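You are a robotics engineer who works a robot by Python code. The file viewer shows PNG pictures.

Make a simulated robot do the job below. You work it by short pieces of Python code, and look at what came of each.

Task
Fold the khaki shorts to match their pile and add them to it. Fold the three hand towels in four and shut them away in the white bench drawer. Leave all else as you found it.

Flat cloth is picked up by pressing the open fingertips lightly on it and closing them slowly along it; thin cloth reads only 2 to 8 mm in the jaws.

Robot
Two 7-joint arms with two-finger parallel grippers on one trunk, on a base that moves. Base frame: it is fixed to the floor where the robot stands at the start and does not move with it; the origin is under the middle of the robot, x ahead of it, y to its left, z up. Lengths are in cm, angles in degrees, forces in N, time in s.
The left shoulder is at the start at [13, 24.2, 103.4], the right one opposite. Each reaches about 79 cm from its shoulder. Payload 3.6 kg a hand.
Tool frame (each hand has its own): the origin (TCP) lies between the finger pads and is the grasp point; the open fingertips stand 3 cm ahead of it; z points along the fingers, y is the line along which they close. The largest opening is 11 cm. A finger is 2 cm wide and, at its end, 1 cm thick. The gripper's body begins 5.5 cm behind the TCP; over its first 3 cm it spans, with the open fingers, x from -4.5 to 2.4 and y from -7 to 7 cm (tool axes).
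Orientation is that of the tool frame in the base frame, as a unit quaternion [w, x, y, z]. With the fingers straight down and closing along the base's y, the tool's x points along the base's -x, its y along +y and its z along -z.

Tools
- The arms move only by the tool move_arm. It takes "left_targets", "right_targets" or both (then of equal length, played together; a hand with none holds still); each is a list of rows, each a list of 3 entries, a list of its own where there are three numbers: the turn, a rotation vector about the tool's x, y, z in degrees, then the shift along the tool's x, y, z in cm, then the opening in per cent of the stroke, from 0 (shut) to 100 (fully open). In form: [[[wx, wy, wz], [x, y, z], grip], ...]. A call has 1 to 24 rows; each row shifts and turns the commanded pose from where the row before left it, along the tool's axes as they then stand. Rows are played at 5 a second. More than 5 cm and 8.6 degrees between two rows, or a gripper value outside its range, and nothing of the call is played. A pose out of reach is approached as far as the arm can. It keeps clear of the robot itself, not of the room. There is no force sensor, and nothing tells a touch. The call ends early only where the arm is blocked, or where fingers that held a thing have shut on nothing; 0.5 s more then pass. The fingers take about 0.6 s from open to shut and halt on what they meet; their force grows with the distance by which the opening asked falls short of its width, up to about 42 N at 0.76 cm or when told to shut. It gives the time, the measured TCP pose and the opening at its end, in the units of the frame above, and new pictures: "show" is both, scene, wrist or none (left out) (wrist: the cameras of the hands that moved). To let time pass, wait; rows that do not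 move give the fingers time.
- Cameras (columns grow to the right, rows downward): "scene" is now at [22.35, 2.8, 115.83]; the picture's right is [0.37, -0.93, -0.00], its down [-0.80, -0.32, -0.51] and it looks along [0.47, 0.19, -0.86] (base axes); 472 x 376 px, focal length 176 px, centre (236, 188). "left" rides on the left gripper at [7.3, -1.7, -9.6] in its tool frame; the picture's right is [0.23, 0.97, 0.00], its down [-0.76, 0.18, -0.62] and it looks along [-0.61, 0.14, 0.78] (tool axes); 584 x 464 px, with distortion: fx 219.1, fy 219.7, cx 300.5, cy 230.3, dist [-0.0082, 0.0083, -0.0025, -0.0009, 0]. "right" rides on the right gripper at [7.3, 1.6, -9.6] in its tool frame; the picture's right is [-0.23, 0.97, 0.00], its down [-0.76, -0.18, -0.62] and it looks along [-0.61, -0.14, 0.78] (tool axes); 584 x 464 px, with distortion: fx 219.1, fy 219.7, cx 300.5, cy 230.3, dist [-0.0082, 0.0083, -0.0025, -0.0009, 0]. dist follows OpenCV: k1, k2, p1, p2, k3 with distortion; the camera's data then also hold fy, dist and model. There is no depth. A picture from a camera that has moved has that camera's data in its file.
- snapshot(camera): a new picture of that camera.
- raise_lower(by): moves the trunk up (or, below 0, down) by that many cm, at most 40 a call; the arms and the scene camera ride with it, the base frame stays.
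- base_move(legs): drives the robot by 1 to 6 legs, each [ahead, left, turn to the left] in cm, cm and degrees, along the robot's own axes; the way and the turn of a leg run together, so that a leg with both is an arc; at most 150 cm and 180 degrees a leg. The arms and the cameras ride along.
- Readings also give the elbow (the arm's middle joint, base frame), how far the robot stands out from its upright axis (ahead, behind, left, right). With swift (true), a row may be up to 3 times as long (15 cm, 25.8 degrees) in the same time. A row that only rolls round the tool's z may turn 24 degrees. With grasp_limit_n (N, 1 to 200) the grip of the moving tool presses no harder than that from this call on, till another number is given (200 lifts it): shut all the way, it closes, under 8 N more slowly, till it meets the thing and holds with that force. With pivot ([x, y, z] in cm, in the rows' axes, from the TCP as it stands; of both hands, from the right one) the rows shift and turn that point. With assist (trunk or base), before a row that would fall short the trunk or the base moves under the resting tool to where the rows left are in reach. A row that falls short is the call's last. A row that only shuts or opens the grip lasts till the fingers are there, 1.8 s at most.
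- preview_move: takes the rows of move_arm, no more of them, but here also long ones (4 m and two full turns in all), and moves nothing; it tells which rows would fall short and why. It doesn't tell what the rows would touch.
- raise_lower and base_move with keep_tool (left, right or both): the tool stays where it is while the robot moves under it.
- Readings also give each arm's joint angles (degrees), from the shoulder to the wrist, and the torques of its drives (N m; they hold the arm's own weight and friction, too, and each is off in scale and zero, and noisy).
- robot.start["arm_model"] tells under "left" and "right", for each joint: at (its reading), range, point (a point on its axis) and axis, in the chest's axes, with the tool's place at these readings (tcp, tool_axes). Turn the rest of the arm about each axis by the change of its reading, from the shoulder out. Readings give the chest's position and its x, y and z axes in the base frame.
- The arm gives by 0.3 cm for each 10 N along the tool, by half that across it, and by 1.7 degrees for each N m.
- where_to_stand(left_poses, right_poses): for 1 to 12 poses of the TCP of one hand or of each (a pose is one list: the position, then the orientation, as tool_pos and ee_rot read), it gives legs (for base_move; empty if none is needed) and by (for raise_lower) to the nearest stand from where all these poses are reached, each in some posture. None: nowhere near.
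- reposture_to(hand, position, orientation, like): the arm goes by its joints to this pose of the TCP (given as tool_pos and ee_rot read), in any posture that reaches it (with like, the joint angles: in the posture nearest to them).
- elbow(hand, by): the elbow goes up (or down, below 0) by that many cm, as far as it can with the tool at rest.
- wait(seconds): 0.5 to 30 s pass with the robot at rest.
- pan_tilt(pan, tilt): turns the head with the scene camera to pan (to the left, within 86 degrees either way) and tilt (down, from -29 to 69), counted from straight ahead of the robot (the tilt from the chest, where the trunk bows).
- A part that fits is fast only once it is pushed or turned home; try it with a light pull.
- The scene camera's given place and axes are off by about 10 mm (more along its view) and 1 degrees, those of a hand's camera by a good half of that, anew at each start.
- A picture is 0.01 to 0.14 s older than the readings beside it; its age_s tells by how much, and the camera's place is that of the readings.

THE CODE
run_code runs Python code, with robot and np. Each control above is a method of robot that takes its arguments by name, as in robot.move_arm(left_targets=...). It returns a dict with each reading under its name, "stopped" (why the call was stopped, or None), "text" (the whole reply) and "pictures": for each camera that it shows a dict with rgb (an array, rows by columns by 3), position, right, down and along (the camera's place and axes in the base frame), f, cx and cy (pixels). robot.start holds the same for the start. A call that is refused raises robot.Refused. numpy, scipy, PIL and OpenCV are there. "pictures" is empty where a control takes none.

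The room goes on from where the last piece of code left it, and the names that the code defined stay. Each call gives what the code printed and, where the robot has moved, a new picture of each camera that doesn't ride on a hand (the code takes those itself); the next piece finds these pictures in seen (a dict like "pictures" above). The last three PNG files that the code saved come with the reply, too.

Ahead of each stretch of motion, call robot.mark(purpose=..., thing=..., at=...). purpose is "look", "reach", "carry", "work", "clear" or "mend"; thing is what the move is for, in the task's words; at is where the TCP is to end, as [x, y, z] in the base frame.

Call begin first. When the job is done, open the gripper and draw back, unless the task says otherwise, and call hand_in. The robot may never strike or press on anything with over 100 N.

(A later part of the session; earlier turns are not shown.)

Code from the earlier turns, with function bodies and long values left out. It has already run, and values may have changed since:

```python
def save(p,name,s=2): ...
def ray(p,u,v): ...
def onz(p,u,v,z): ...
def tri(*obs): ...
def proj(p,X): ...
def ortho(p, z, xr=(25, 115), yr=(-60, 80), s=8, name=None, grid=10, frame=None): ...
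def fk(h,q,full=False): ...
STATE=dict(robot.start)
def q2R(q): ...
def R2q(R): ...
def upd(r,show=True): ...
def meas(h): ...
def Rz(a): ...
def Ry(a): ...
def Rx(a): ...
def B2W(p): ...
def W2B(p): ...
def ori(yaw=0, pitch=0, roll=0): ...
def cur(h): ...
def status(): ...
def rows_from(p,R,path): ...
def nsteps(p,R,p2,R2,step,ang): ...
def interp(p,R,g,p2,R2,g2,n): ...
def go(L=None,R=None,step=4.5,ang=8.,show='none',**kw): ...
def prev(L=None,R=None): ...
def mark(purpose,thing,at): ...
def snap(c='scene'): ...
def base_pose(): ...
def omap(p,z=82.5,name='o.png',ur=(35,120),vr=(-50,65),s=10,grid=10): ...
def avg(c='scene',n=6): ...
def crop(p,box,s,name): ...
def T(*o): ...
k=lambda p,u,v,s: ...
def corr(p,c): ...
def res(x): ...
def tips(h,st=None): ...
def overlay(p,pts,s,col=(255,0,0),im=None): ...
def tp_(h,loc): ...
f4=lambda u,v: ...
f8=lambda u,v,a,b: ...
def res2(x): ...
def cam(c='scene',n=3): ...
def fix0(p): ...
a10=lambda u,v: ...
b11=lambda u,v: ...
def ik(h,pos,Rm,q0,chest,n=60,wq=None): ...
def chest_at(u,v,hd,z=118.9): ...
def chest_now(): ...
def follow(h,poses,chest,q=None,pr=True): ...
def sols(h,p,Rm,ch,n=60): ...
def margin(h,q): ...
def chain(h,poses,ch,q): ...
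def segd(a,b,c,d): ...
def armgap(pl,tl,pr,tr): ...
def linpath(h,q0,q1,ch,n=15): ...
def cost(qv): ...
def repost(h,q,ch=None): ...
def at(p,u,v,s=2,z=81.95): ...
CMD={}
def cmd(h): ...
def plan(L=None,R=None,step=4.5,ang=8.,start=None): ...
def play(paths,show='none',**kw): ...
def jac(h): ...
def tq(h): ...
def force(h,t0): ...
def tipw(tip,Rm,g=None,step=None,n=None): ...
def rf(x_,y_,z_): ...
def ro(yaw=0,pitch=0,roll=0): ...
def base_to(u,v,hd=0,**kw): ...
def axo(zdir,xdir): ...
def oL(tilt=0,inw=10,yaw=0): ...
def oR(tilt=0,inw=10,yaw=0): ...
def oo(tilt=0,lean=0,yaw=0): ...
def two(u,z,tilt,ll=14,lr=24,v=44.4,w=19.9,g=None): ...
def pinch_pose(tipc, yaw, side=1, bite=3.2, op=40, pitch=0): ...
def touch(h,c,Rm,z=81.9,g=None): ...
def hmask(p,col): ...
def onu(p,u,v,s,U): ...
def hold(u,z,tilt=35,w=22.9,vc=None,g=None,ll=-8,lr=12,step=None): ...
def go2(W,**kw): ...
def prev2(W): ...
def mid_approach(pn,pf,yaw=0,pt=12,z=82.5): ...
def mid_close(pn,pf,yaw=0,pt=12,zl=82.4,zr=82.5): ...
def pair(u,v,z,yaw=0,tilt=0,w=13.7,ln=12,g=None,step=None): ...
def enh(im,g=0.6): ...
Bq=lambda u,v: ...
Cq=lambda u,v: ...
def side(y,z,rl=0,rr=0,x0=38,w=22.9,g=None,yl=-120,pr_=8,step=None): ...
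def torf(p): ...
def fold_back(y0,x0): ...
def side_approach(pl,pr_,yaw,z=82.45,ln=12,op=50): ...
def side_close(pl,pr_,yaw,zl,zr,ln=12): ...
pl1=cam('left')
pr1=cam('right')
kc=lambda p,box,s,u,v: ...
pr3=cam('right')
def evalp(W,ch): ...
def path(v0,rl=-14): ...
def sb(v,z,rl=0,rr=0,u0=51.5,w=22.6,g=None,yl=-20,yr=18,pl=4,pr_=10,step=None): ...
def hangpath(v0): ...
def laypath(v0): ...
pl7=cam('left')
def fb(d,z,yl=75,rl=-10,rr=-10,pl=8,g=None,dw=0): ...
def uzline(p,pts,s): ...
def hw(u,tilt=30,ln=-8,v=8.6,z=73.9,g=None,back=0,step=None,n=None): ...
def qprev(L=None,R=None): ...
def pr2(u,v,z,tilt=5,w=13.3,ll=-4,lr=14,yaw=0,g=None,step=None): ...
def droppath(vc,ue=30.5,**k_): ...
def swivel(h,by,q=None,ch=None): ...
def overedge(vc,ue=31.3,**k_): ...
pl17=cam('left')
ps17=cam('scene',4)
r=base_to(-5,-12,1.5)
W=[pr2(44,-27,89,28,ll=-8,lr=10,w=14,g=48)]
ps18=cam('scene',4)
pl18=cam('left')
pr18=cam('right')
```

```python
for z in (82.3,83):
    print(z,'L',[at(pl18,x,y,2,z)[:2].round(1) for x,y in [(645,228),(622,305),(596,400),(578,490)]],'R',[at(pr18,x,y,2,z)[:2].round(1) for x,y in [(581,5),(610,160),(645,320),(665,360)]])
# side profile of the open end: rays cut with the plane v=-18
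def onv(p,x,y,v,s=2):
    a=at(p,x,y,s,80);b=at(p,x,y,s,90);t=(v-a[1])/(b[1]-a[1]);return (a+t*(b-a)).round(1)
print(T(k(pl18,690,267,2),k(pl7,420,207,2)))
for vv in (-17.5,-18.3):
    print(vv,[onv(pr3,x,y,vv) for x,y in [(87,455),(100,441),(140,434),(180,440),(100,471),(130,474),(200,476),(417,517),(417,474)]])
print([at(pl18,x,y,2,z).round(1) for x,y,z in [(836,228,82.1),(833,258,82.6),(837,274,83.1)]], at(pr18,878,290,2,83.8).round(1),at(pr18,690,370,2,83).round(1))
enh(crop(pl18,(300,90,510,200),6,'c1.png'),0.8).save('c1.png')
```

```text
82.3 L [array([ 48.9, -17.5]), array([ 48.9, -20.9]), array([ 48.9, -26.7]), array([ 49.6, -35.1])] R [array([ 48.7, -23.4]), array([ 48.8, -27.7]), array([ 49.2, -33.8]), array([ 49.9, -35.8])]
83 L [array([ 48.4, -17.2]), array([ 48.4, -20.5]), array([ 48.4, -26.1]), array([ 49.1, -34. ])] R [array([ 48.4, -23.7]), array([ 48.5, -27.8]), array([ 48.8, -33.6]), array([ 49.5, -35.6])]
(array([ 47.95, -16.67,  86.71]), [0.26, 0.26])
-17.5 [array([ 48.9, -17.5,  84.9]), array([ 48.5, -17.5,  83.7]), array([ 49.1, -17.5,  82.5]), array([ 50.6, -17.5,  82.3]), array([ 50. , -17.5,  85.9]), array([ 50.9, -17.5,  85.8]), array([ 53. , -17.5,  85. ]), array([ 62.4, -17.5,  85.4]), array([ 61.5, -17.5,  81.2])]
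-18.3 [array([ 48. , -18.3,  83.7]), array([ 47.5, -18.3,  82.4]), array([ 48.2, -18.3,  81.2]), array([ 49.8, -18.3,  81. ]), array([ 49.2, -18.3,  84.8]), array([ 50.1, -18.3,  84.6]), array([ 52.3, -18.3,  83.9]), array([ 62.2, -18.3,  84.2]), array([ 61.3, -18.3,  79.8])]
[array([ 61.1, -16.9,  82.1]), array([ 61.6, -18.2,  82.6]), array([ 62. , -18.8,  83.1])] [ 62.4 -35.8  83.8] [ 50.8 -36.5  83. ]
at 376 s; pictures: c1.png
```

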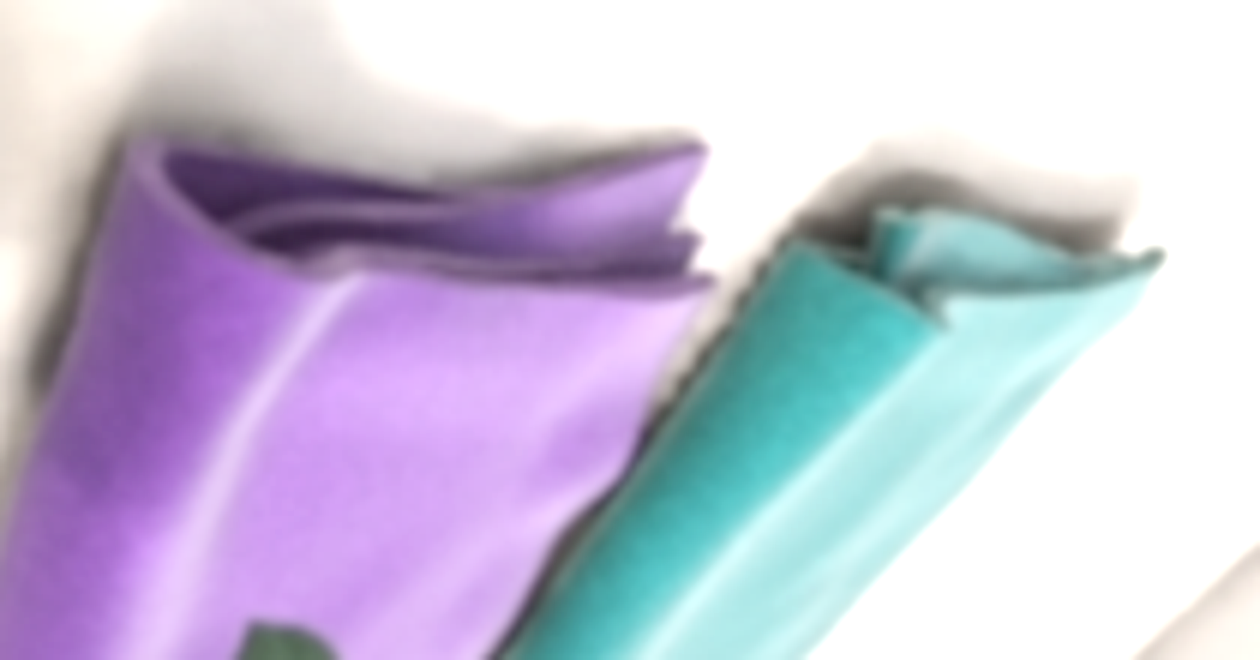

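```python
def ridge(un,v,ln,du,gap,z=82.4,tilt=22,g=None,n=None):
    Rm=oo(tilt,ln);N=np.array([un+du,v,z]);return tipw(N+Rm[:,1]*gap/2,Rm,gap/0.11 if g is None else g,None,n)
def rp(nl,nr,du,gap,z=82.4,tilt=22,g=None,n=None,dz=(0,0)):
    return ridge(nl[0],nl[1],-8,du,gap,z+dz[0],tilt,g,n),ridge(nr[0],nr[1],10,du,gap,z+dz[1],tilt,g,n)
nl,nr=(48.5,-20.8),(49.0,-34.0)
W=[rp(nl,nr,-1.4,5.0,85.3),rp(nl,nr,-0.9,4.8,83.4)]
mark('reach','purple hand towel',W[1][0][0])
if prev2(W):
    go2(W,step=3)
    t0={h:tq(h) for h in('left','right')}
    go2([rp(nl,nr,-0.8,4.7,82.45)],step=1)
    for h in t0: print(h,CMD[h][0],cur(h)[0],force(h,t0[h]))
pl19=cam('left');pr19=cam('right')
enh(crop(pl19,(200,90,440,280),5,'c1.png'),0.8).save('c1.png');enh(crop(pr19,(200,90,440,280),5,'c2.png'),0.9).save('c2.png')
```

```text
every row is in reach
left [ 48.77 -20.38  86.08] [ 48.77 -20.37  86.03] [ 0.83 -2.15 -0.77]
right [ 49.27 -34.52  86.07] [ 49.26 -34.58  86.09] [ 0.41  0.33 -0.19]
at 378 s; pictures: scene, c1.png, c2.png
```

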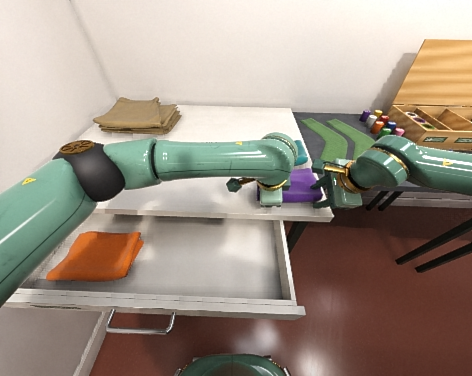

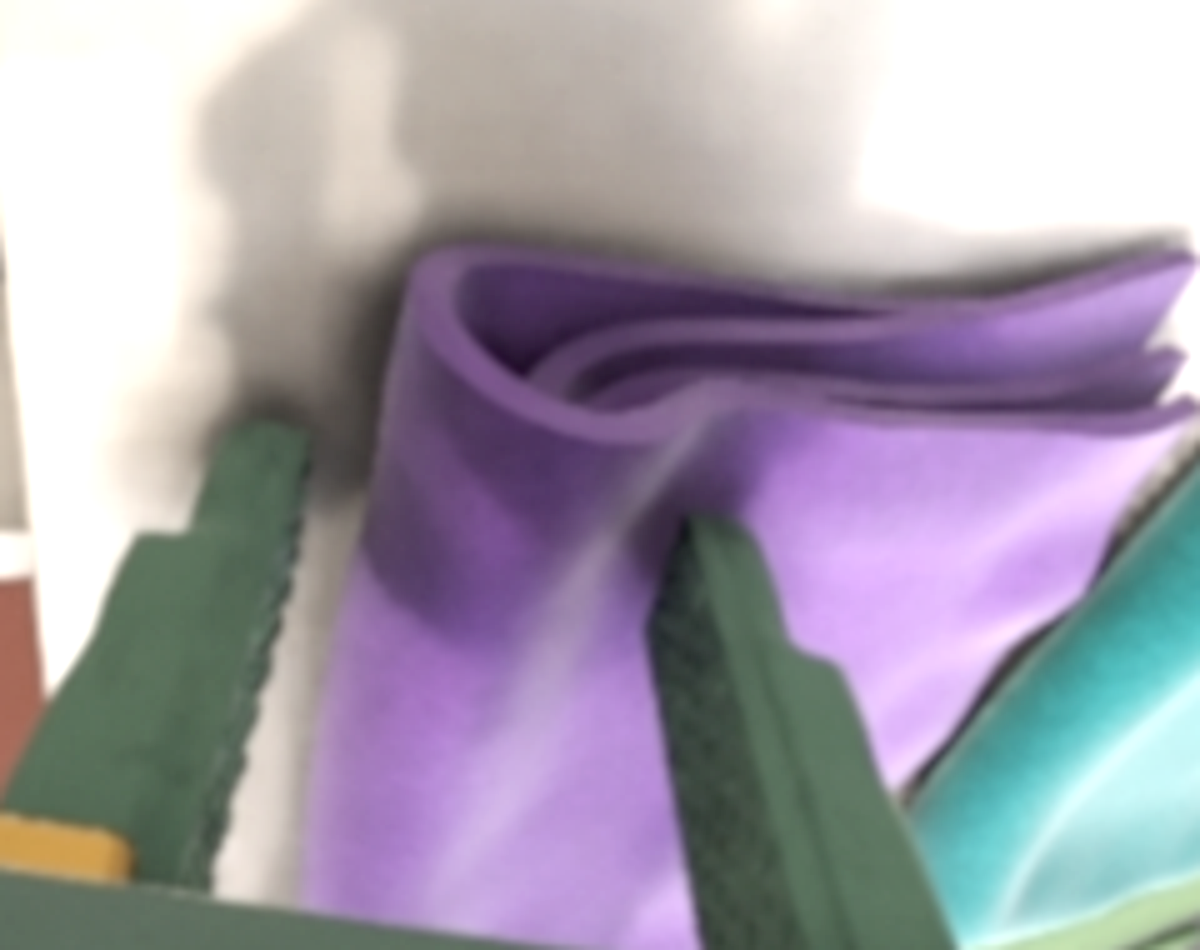

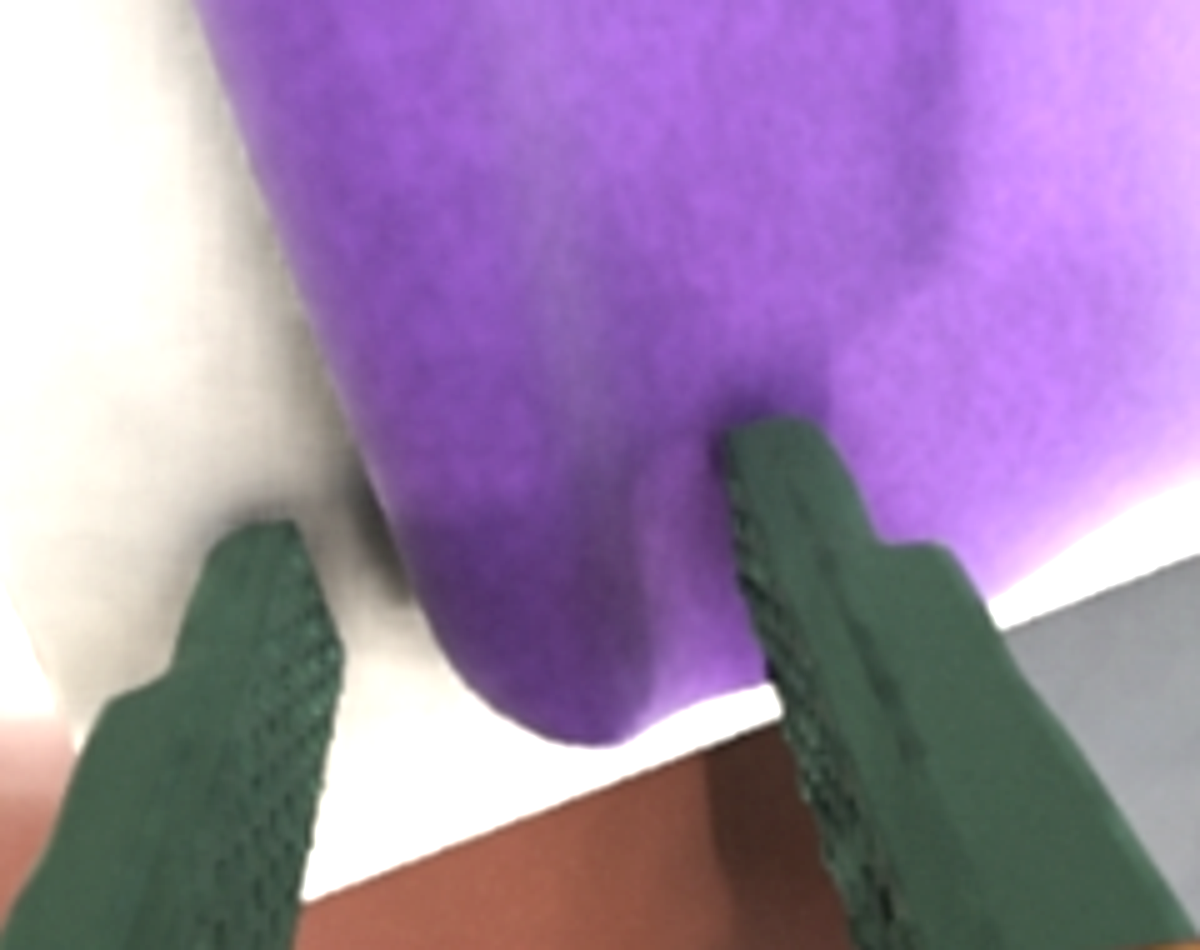

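```python
go2([rp(nl,nr,0.7,3.1,82.33,n=3),rp(nl,nr,2.5,1.15,82.5,n=5),rp(nl,nr,2.5,1.15,82.5,g=0,n=1),((None,None,0,None,2),(None,None,0,None,2))])
print(STATE['left_gripper_width'],STATE['right_gripper_width'])
for h in t0: print(h,CMD[h][0],cur(h)[0],force(h,t0[h]))
pl19=cam('left');pr19=cam('right')
enh(crop(pl19,(200,90,440,280),5,'c1.png'),0.8).save('c1.png');enh(crop(pr19,(200,90,440,280),5,'c2.png'),0.9).save('c2.png')
```

```text
right off by [-0.04 -0.04  0.42]
0.88 0.95
left [ 50.42 -20.38  85.47] [ 50.33 -20.48  85.8 ] [ 1.15 -2.4   7.06]
right [ 50.93 -34.52  85.45] [ 50.89 -34.56  85.87] [-0.46 -0.31  6.48]
at 381 s; pictures: scene, c1.png, c2.png
```

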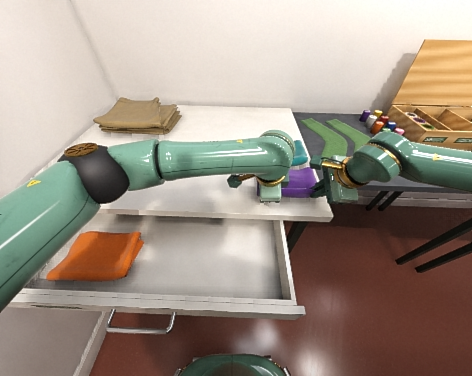

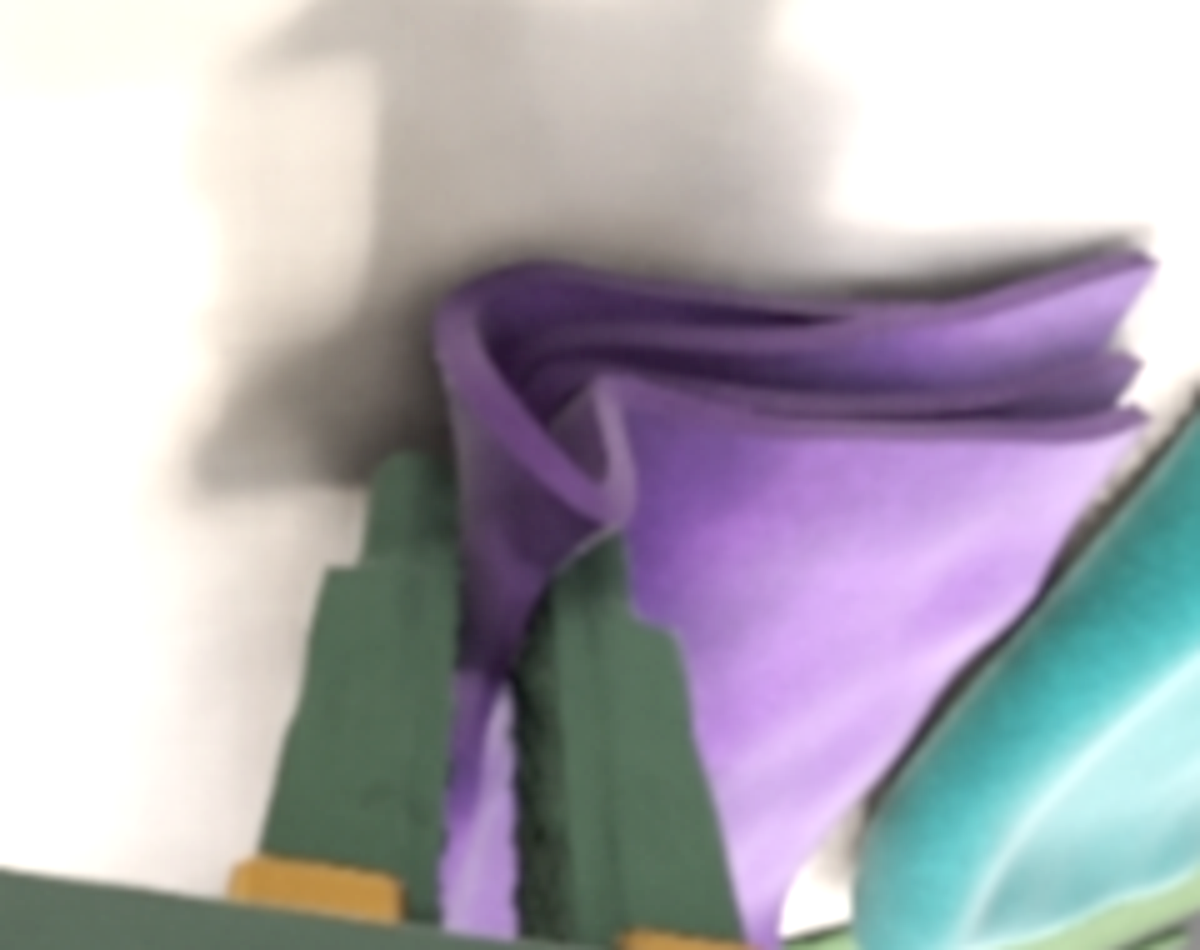

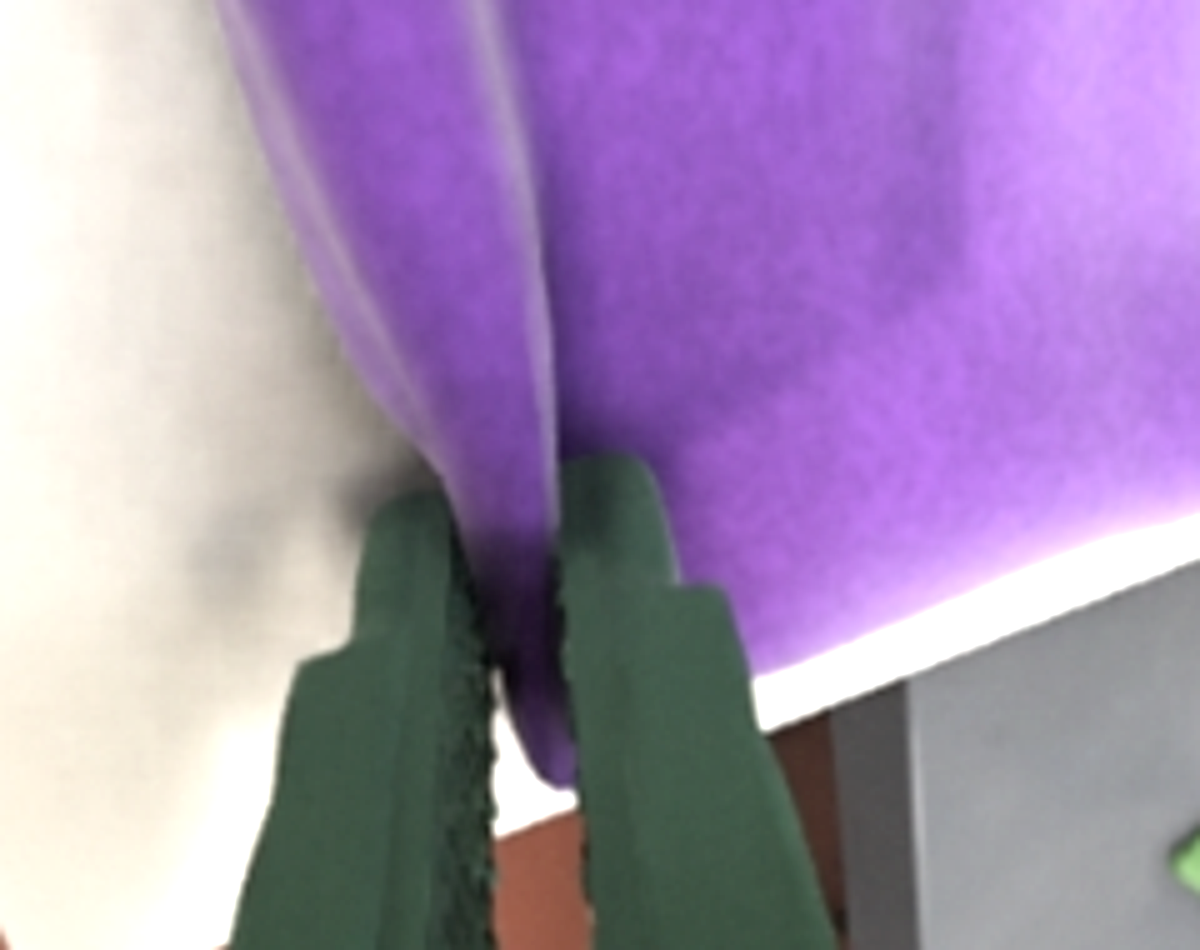

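```python
vc=5.7;kw=dict(w=13.2,ll=-6,lr=11)
Wup=[pr2(52.2,-27.4,87,20,**kw),pr2(53.5,-25,94.5,17,**kw),pr2(57,vc,94.3,18,**kw)]
Wd=[pr2(55.5,vc,92,18,**kw),pr2(50.5,vc,90.3,14,**kw),pr2(45.5,vc,86.3,12,**kw)]
We=[pr2(41.8,vc,83.1,8,**kw),pr2(40,vc,79,6,**kw),pr2(38.3,vc,75.8,6,**kw),pr2(35,vc,74,5,**kw),pr2(32,vc,73.3,5,**kw)]
print(evalp(Wup+Wd+We,chest_now()))
mark('carry','purple hand towel',(32,12.5,76))
if prev2(Wup+Wd+We):
    r=go2(Wup)
    print(STATE['left_gripper_width'],STATE['right_gripper_width'])
    ps20=cam('scene',1)
    if not r.get('bad') and min(STATE['left_gripper_width'],STATE['right_gripper_width'])>0.5: go2(Wd,step=3)
pl20=cam('left');pr20=cam('right');save(pl20,'l.png',2);save(pr20,'r.png',2);save(ps20,'s.png',3)
```

```text
l err 0.0 d 28-51 elbv 40 lim 9 | r err 0.0 d 38-54 elbv -31 lim 21
every row is in reach
0.86 0.88
at 386 s; pictures: scene, l.png, r.png, s.png
```

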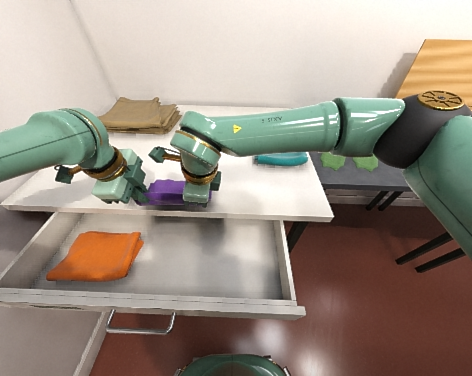

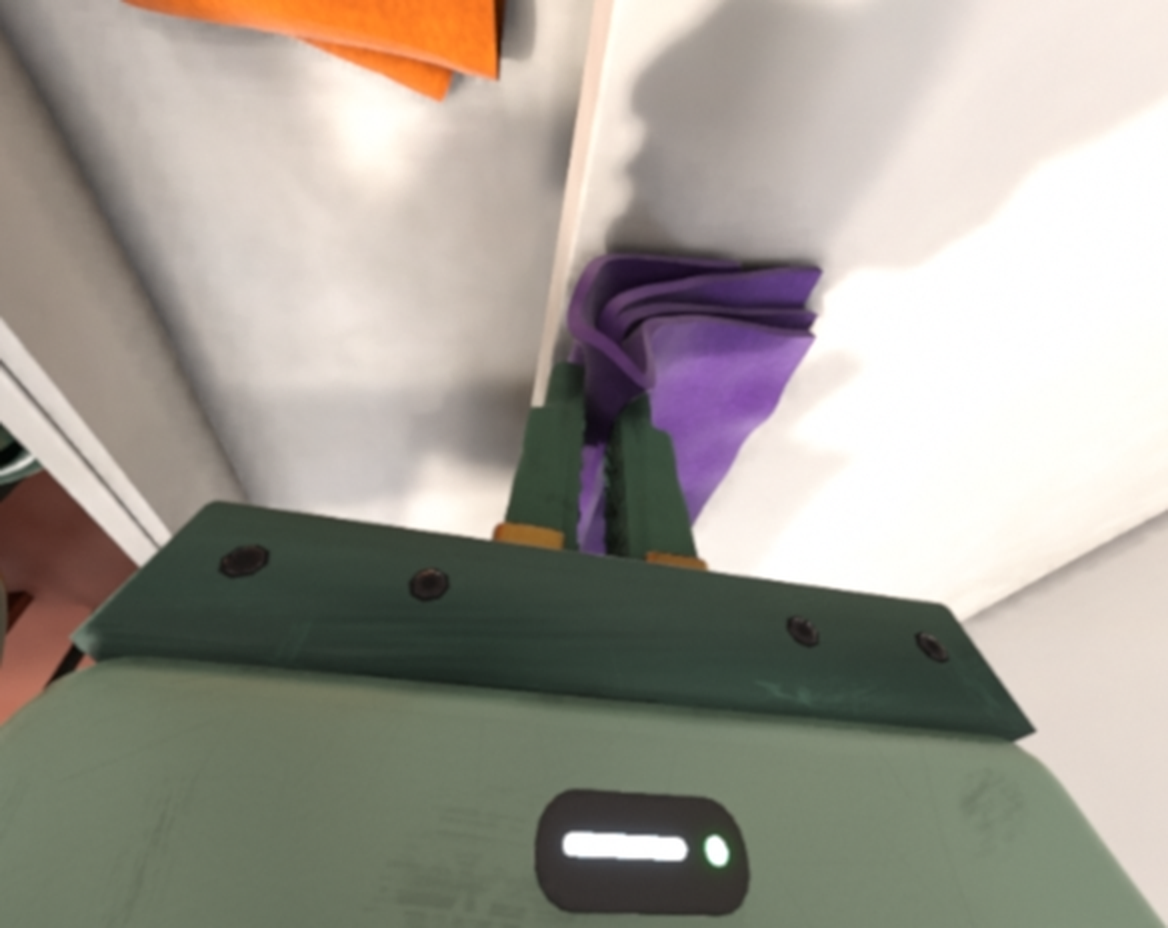

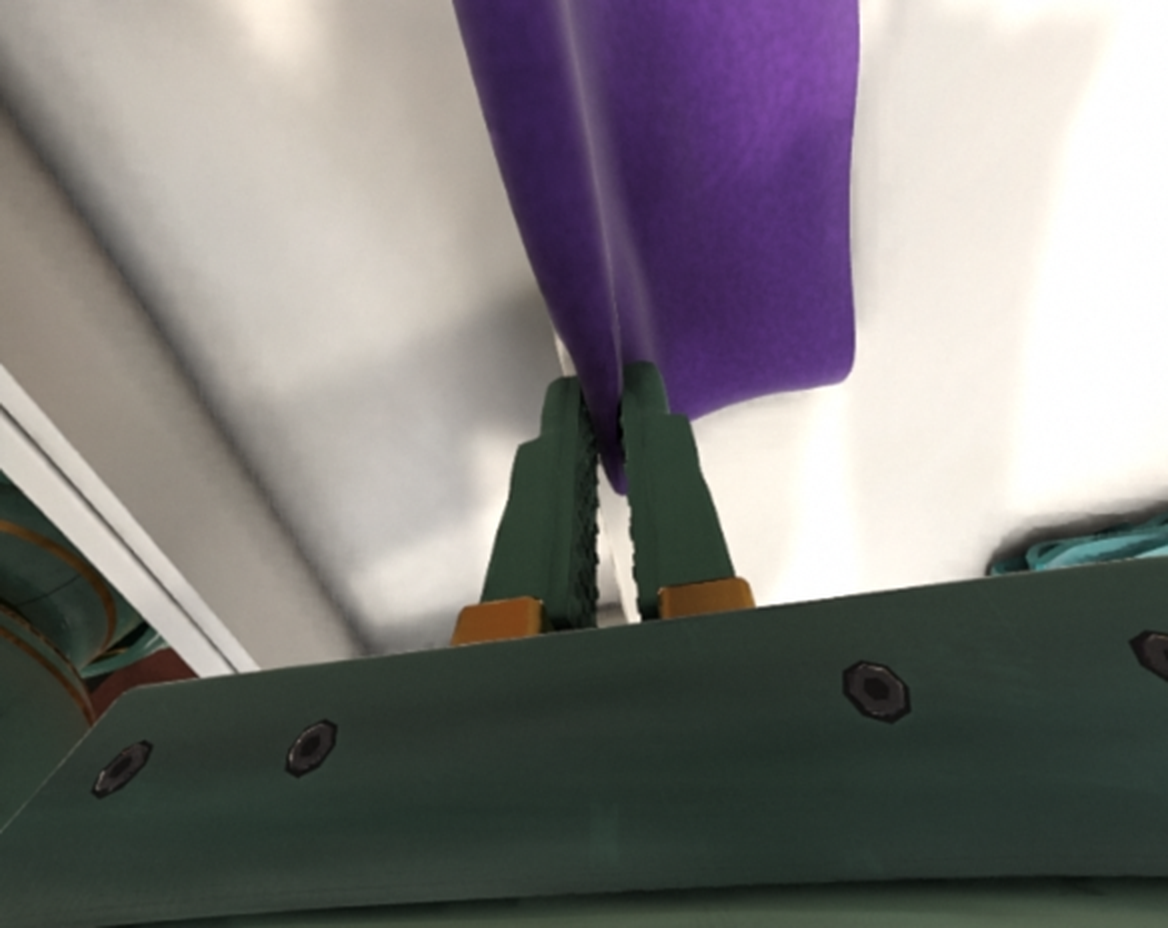

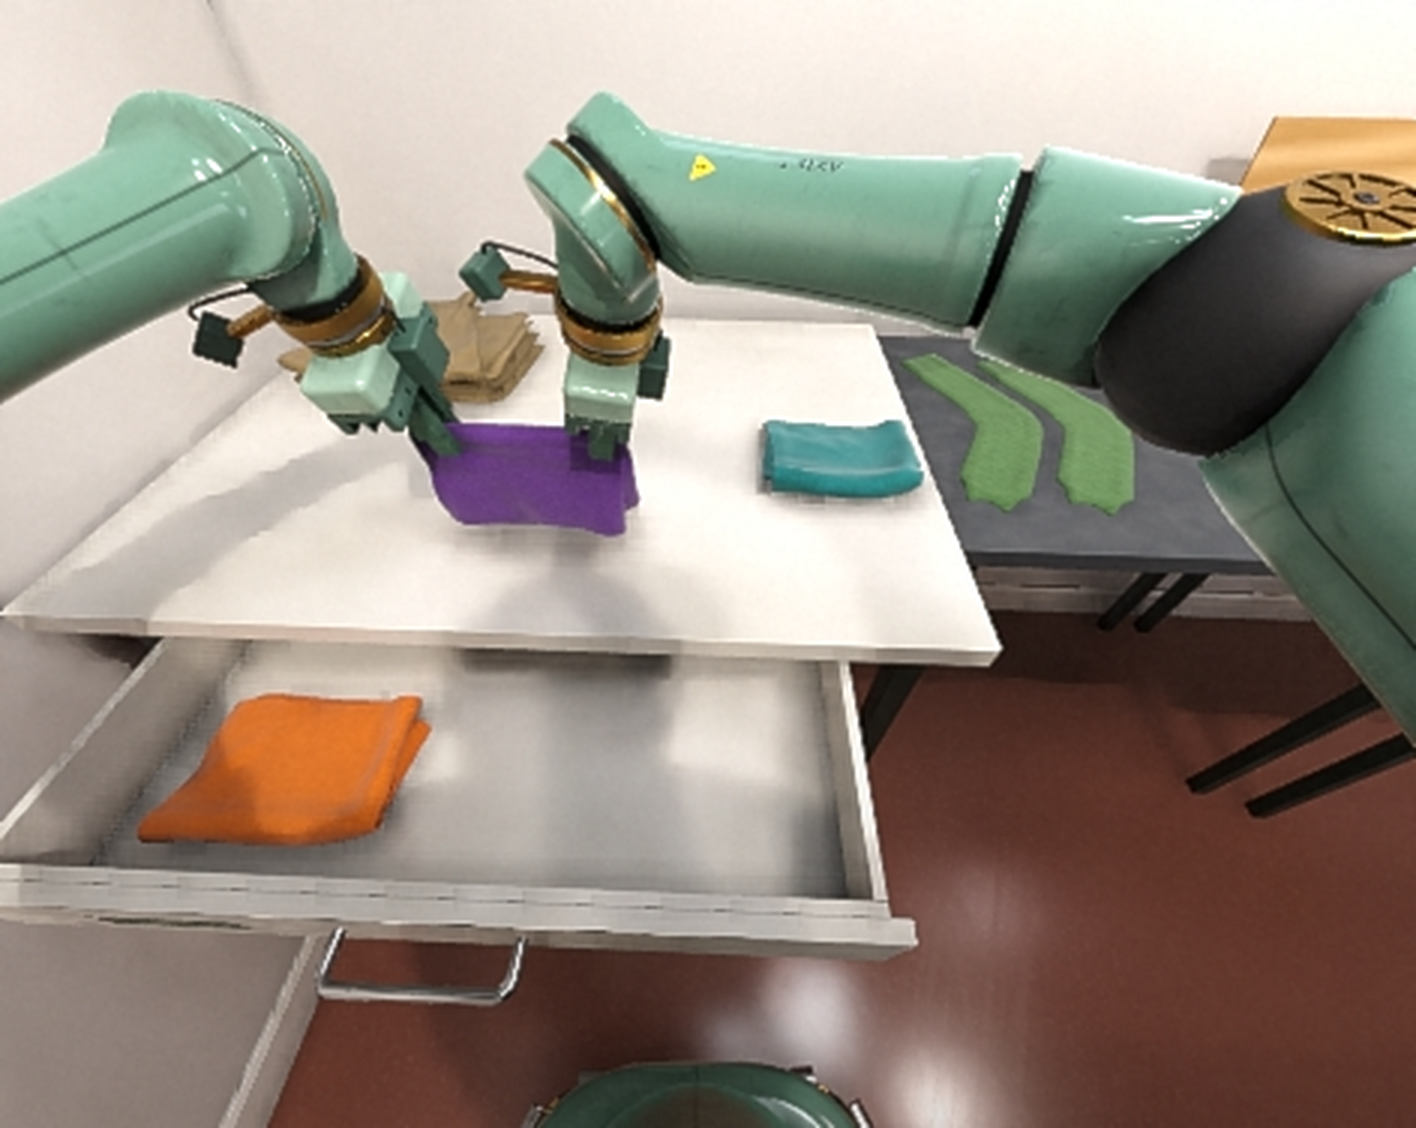

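```python
oc=at(pl20,441,99,2,71.5);pc=at(pl20,821,268,2,82.1);prc=at(pr20,848,376,2,83.8);print(oc,pc,prc)
vc=vc+np.clip(oc[1]-0.6-pc[1],-1,1);print(vc)
We=[pr2(41.8,vc,83.1,8,**kw),pr2(40,vc,79,6,**kw),pr2(38.3,vc,75.8,6,**kw),pr2(35,vc,74,5,**kw),pr2(32,vc,73.3,5,**kw)]
r=go2(We,step=3.5)
status()
pl21=cam('left');pr21=cam('right');save(pl21,'l.png',2);save(pr21,'r.png',2)
```

```text
[40.19 16.42 71.5 ] [54.69 15.78 82.1 ] [54.76 -3.45 83.8 ]
5.734875035449858
left p [31.7  12.54 76.29] z [ 0.09 -0.1  -0.99] y [ 1.   -0.    0.09] w 0.86 q [72.2, 65.8, -85.3, 135.7, 86.2, -89.1, 5.7] elb [ 17.45  40.13 100.39]
right p [31.7  -1.48 76.26] z [ 0.09  0.19 -0.98] y [ 1.   -0.    0.09] w 0.88 q [95.5, -0.1, -107.9, 106.3, -136.5, 79.7, 1.5] elb [ 37.38 -32.   102.71]
base [ -4.81 -11.76] 1.7 chest [  4.13 -11.7  108.87] out [48.0, 32.0, 58.0, 30.0] t 387.8
at 388 s; pictures: scene, l.png, r.png
```

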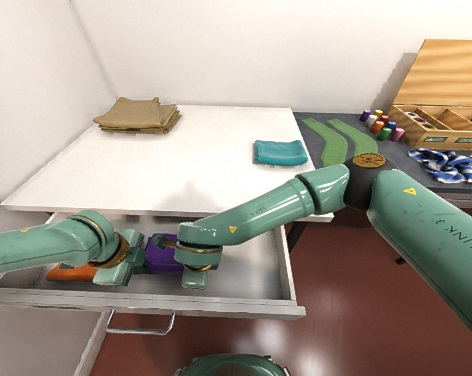

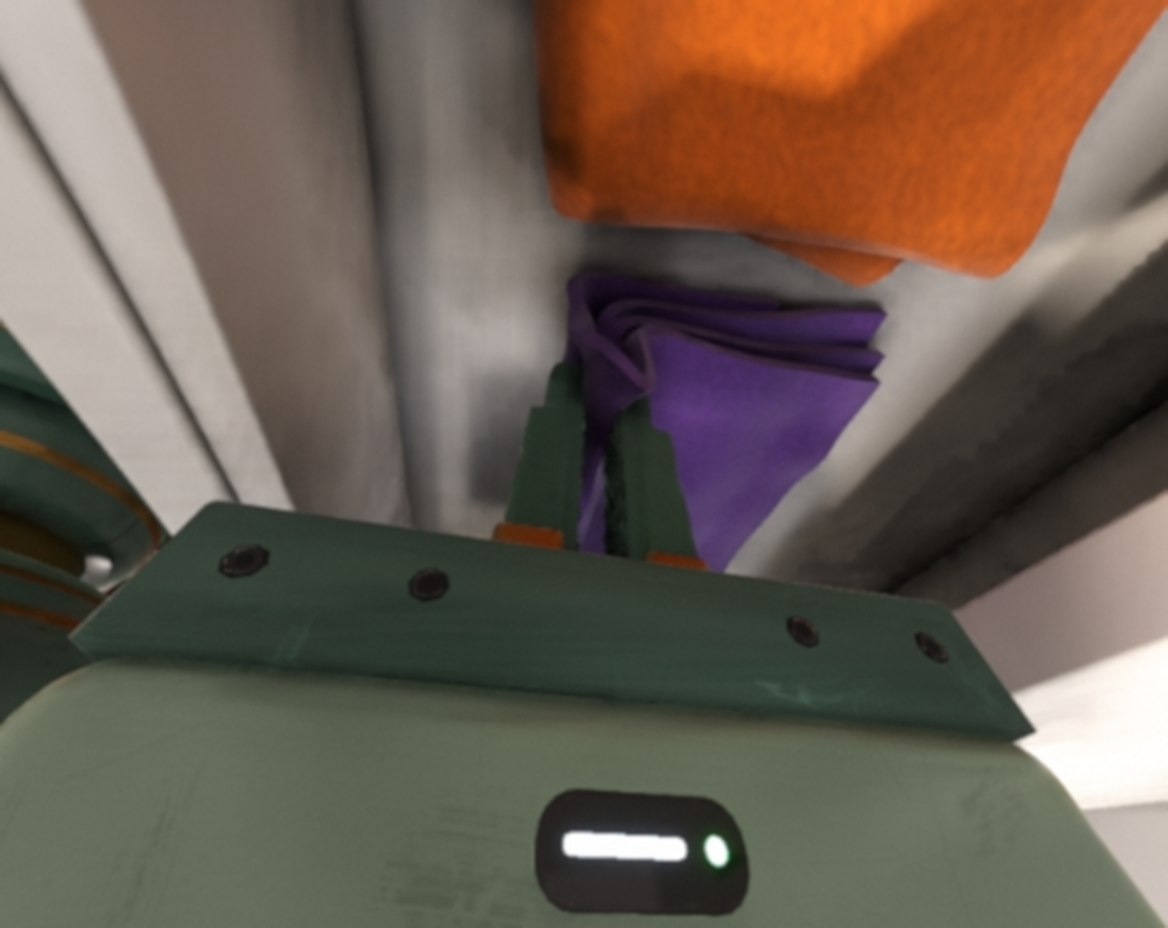

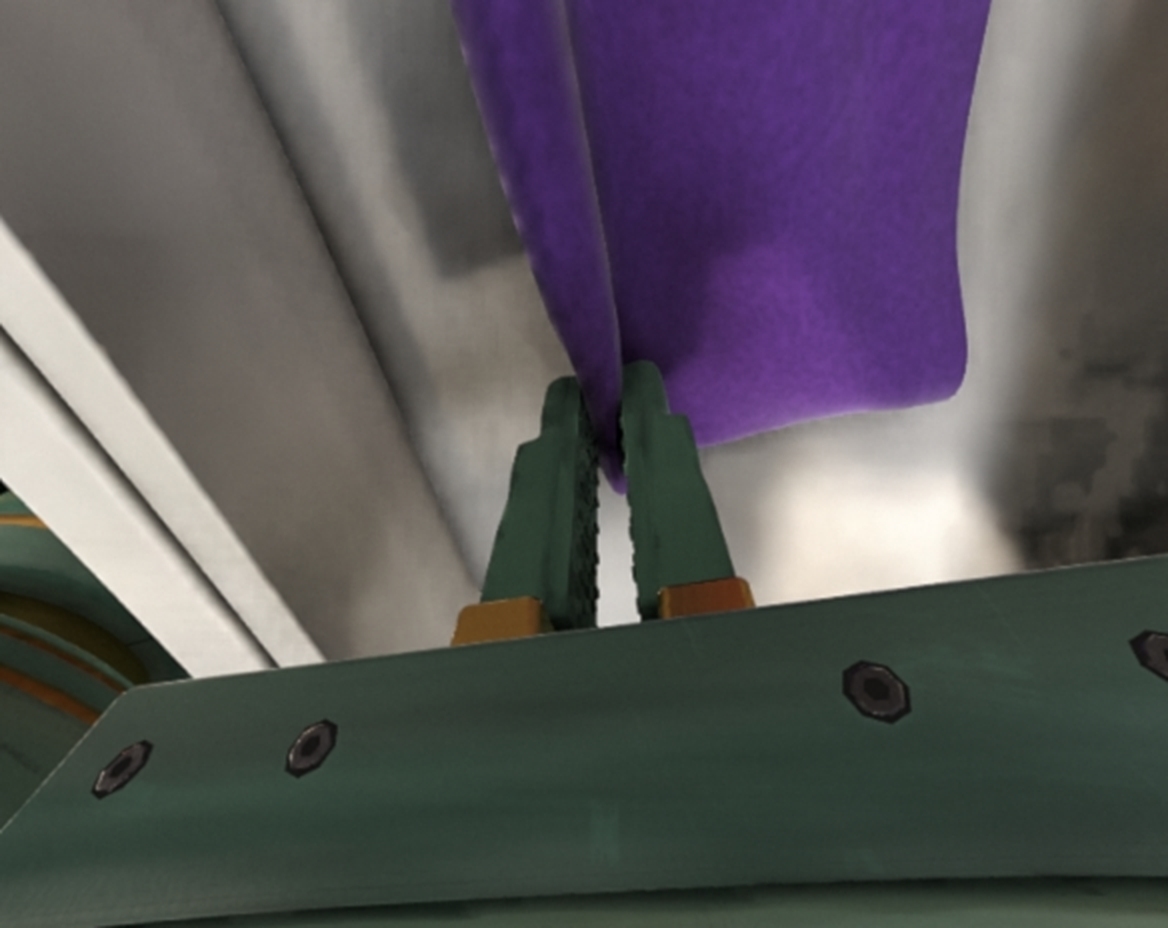

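```python
mark('clear','purple hand towel',(33,12,84))
W=[pr2(31.3,vc,73.5,4,g=38,**kw),((None,None,38,None,2),(None,None,38,None,2)),pr2(31.3,vc,79.5,4,**kw)]
W[0]=tuple(w[:4]+(3,) for w in W[0])
W2=[pr2(41,-5,88,12,w=13.6,ll=-7,lr=10,g=50),pr2(60,-27,89,26,ll=-8,lr=10,w=13.6,g=52)]
if prev2(W+W2):
    go2(W)
    mark('reach','teal hand towel',(65,-21,86))
    go2(W2)
status()
ps22=cam('scene',4);save(ps22,'s.png',3)
pl22=cam('left');pr22=cam('right');save(pl22,'l.png',2);save(pr22,'r.png',2)
```

```text
every row is in reach
left p [ 58.66 -19.9   91.8 ] z [ 0.43 -0.14 -0.89] y [ 0.9  -0.    0.43] w 5.54 q [97.7, -5.9, -78.1, 62.9, 87.6, -95.9, 2.9] elb [ 35.94   7.45 105.38]
right p [ 58.71 -34.4   91.67] z [ 0.43  0.17 -0.89] y [0.9  0.01 0.44] w 5.79 q [113.2, 50.6, -101.8, 98.4, -118.8, 70.4, -58.7] elb [ 29.38 -57.41 111.2 ]
base [ -4.81 -11.76] 1.7 chest [  4.11 -11.72 108.89] out [68.0, 32.0, 30.0, 54.0] t 392.4
at 392 s; pictures: scene, s.png, l.png, r.png
```

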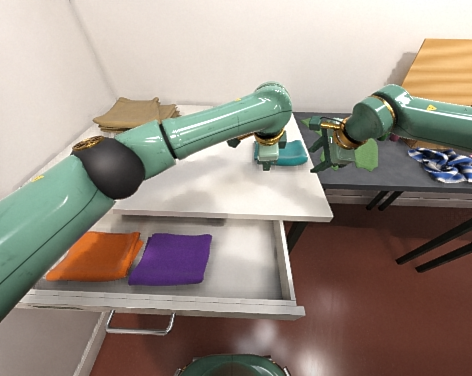

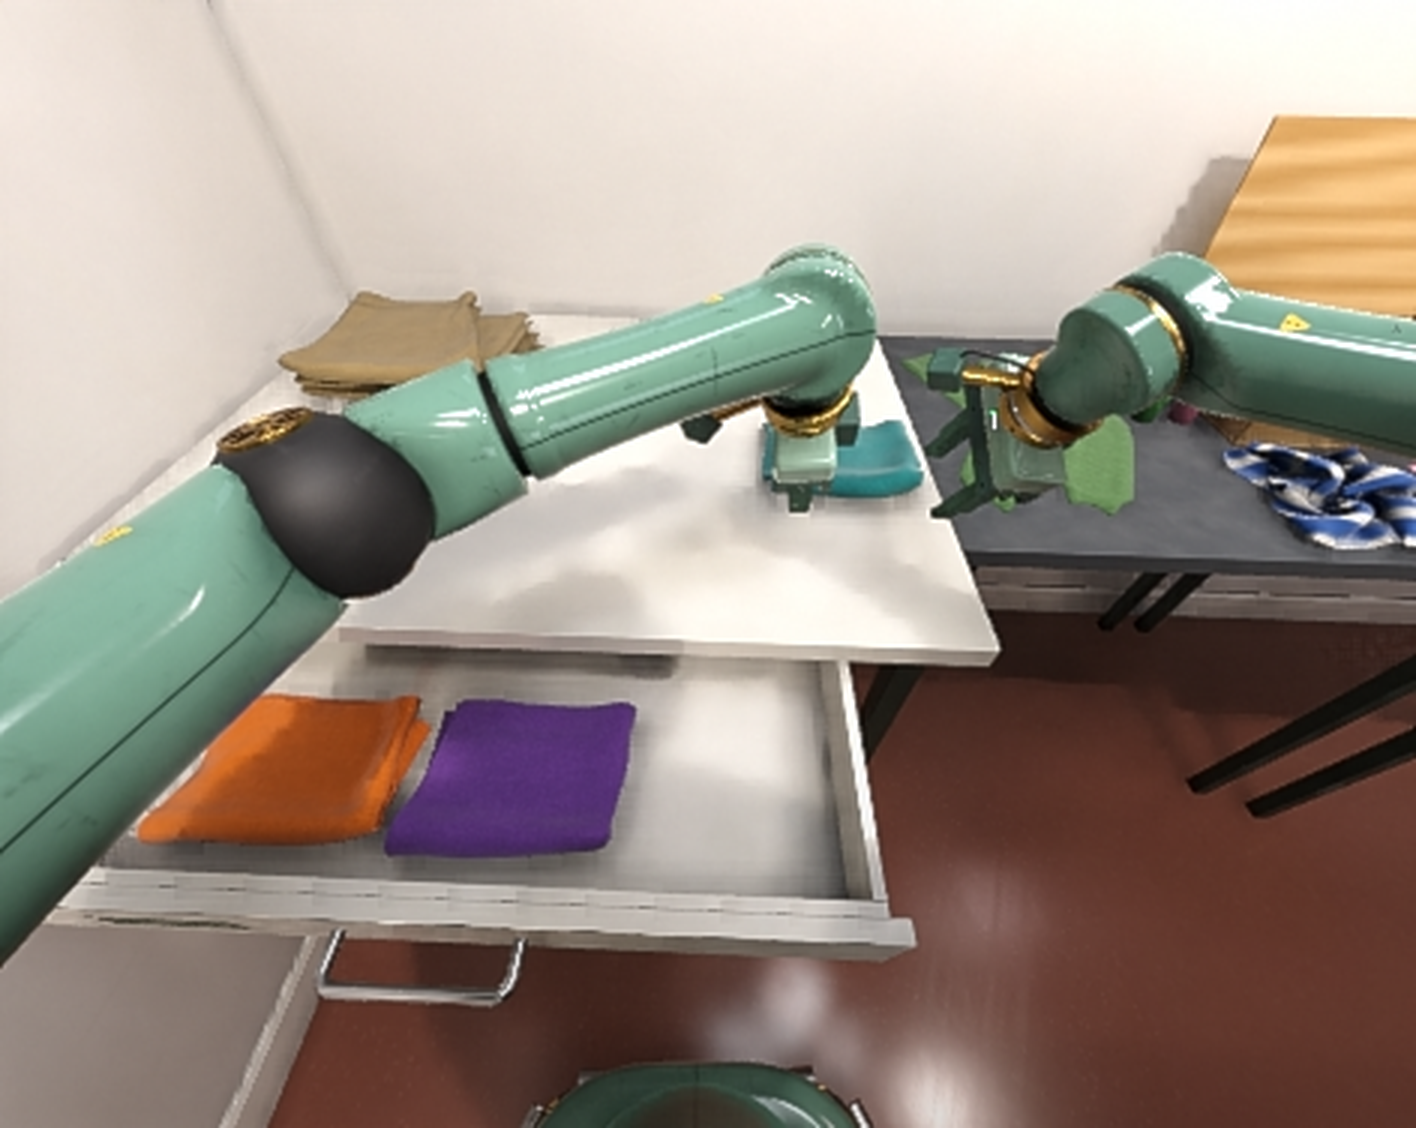

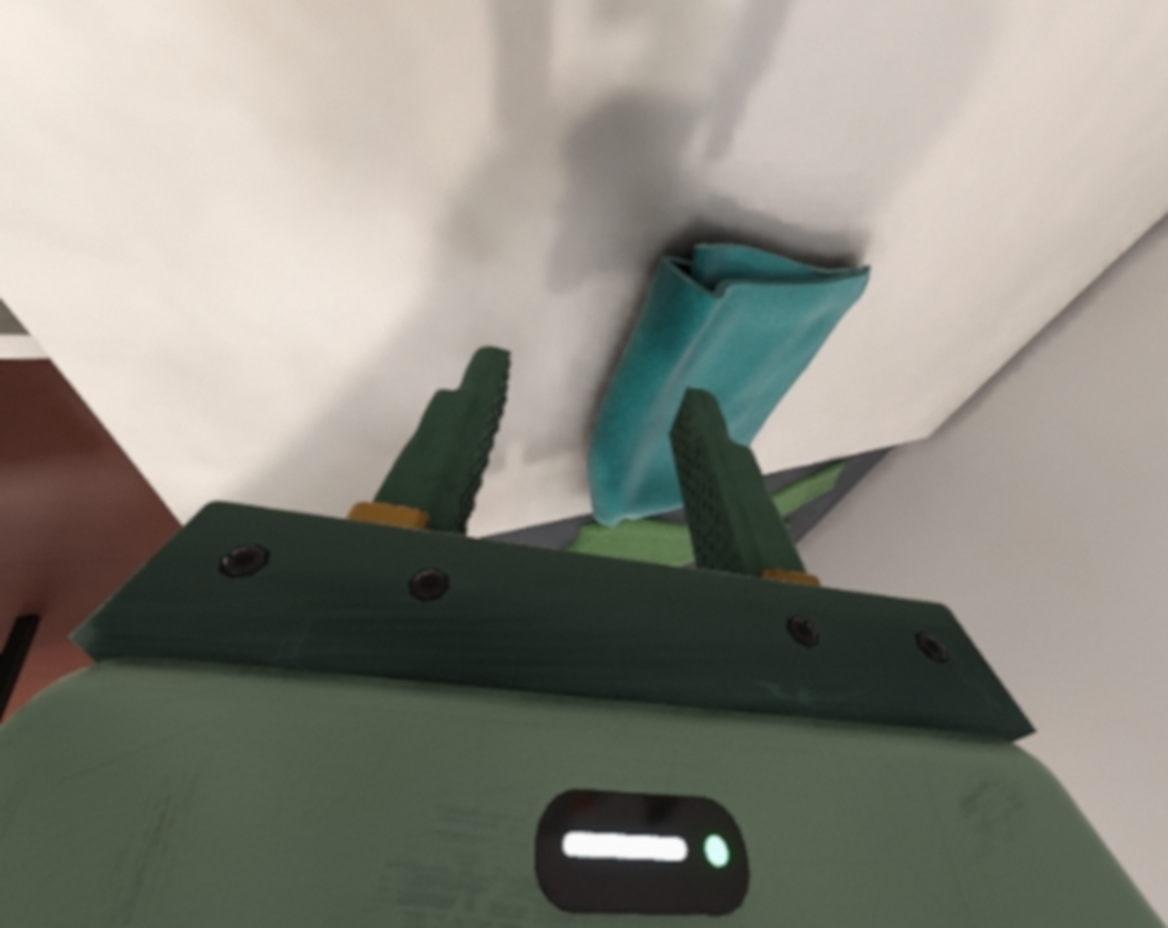

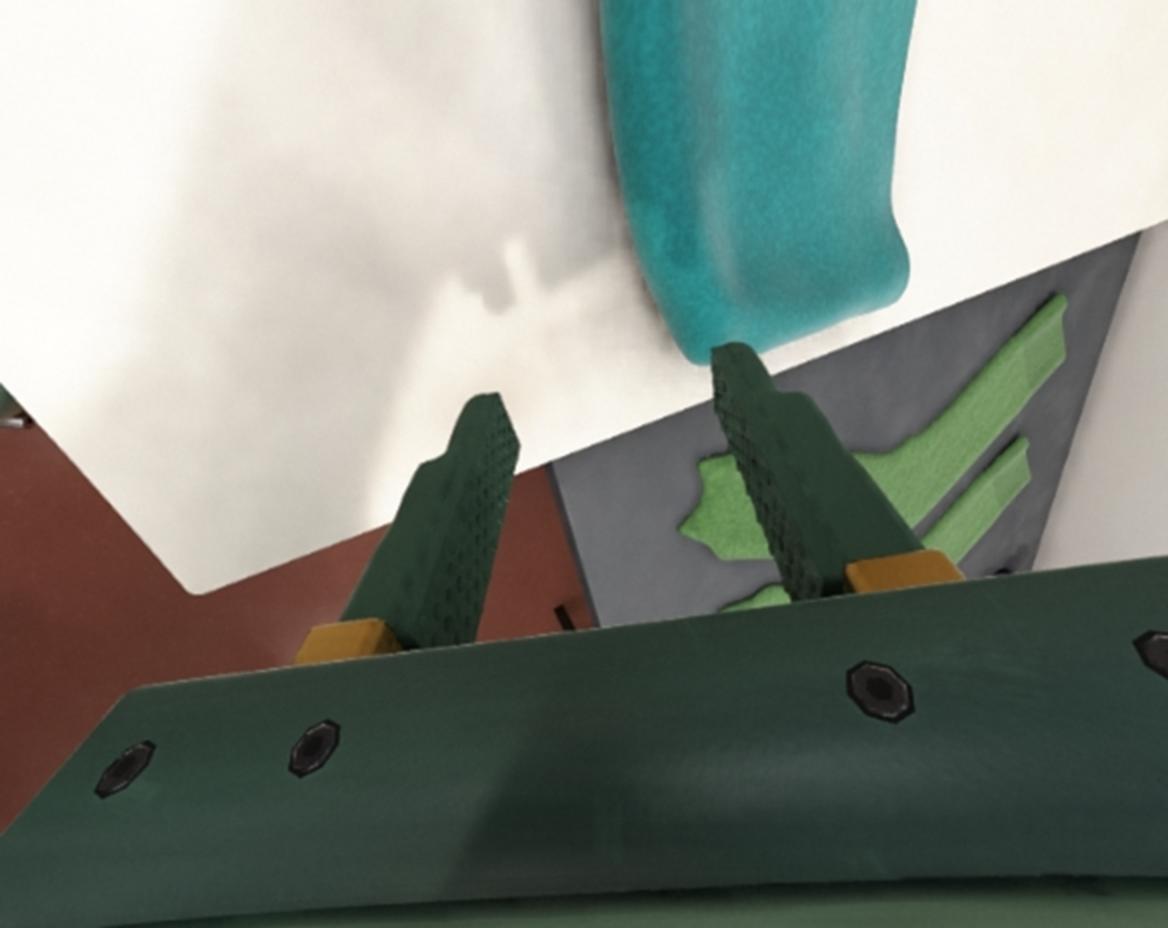

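```python
for z in (82.5,83.2):
    print(z,'L',[at(pl22,x,y,2,z)[:2].round(1) for x,y in [(663,257),(640,312),(600,415),(590,470)]],'R',[at(pr22,x,y,2,z)[:2].round(1) for x,y in [(602,5),(615,150),(640,260),(670,330),(700,362)]])
print('inner nose',[at(pl22,695,246,2,z).round(1) for z in (82.5,83.2,84)],'top',[at(pl22,718,293,2,z).round(1) for z in (84.5,85.5)],'far',at(pl22,868,268,2,82.5).round(1))
print('purple right',at(ps22,636,706,3,72.5).round(1),at(ps22,606,846,3,72).round(1),'wall',at(ps22,846,895,3,70.7).round(1))
enh(crop(pl22,(310,100,450,180),9,'c1.png'),0.7).save('c1.png')
enh(crop(pl1,(0,0,10,10),1,'x.png'))
p_=pr1;enh(crop(p_,(255,250,370,325),10,'c2.png'),0.8).save('c2.png')
for tl in (22,28,34):
    print(tl,evalp([rp((66,-21),(66,-34),3.4,1.15,82.5,tl)],chest_now()))
```

```text
82.5 L [array([ 65.7, -18.8]), array([ 65.5, -21.4]), array([ 65., -28.]), array([ 65.5, -33. ])] R [array([ 65.1, -23.5]), array([ 64.7, -27.4]), array([ 65.1, -31.2]), array([ 66. , -34.4]), array([ 67.4, -36.3])]
83.2 L [array([ 65.2, -18.5]), array([ 65., -21.]), array([ 64.5, -27.3]), array([ 65., -32.])] R [array([ 64.8, -23.7]), array([ 64.4, -27.5]), array([ 64.7, -31.1]), array([ 65.6, -34.2]), array([ 66.9, -36. ])]
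inner nose [array([ 67.2, -18.2,  82.5]), array([ 66.7, -17.9,  83.2]), array([ 66. , -17.6,  84. ])] top [array([ 67.7, -19.3,  84.5]), array([ 66.8, -18.8,  85.5])] far [ 80.  -18.8  82.5]
purple right [42.5 -4.1 72.5] [29.5 -3.1 72. ] wall [ 26.7 -23.9  70.7]
22 l err 11.5 d 60-60 elbv 3 lim 9 | r err 0.0 d 55-55 elbv -49 lim 47
28 l err 11.6 d 60-60 elbv 2 lim 7 | r err 0.0 d 53-53 elbv -51 lim 47
34 l err 0.9 d 60-60 elbv -0 lim 2 | r err 0.0 d 52-52 elbv -52 lim 46
at 392 s; pictures: c1.png, x.png, c2.png
```

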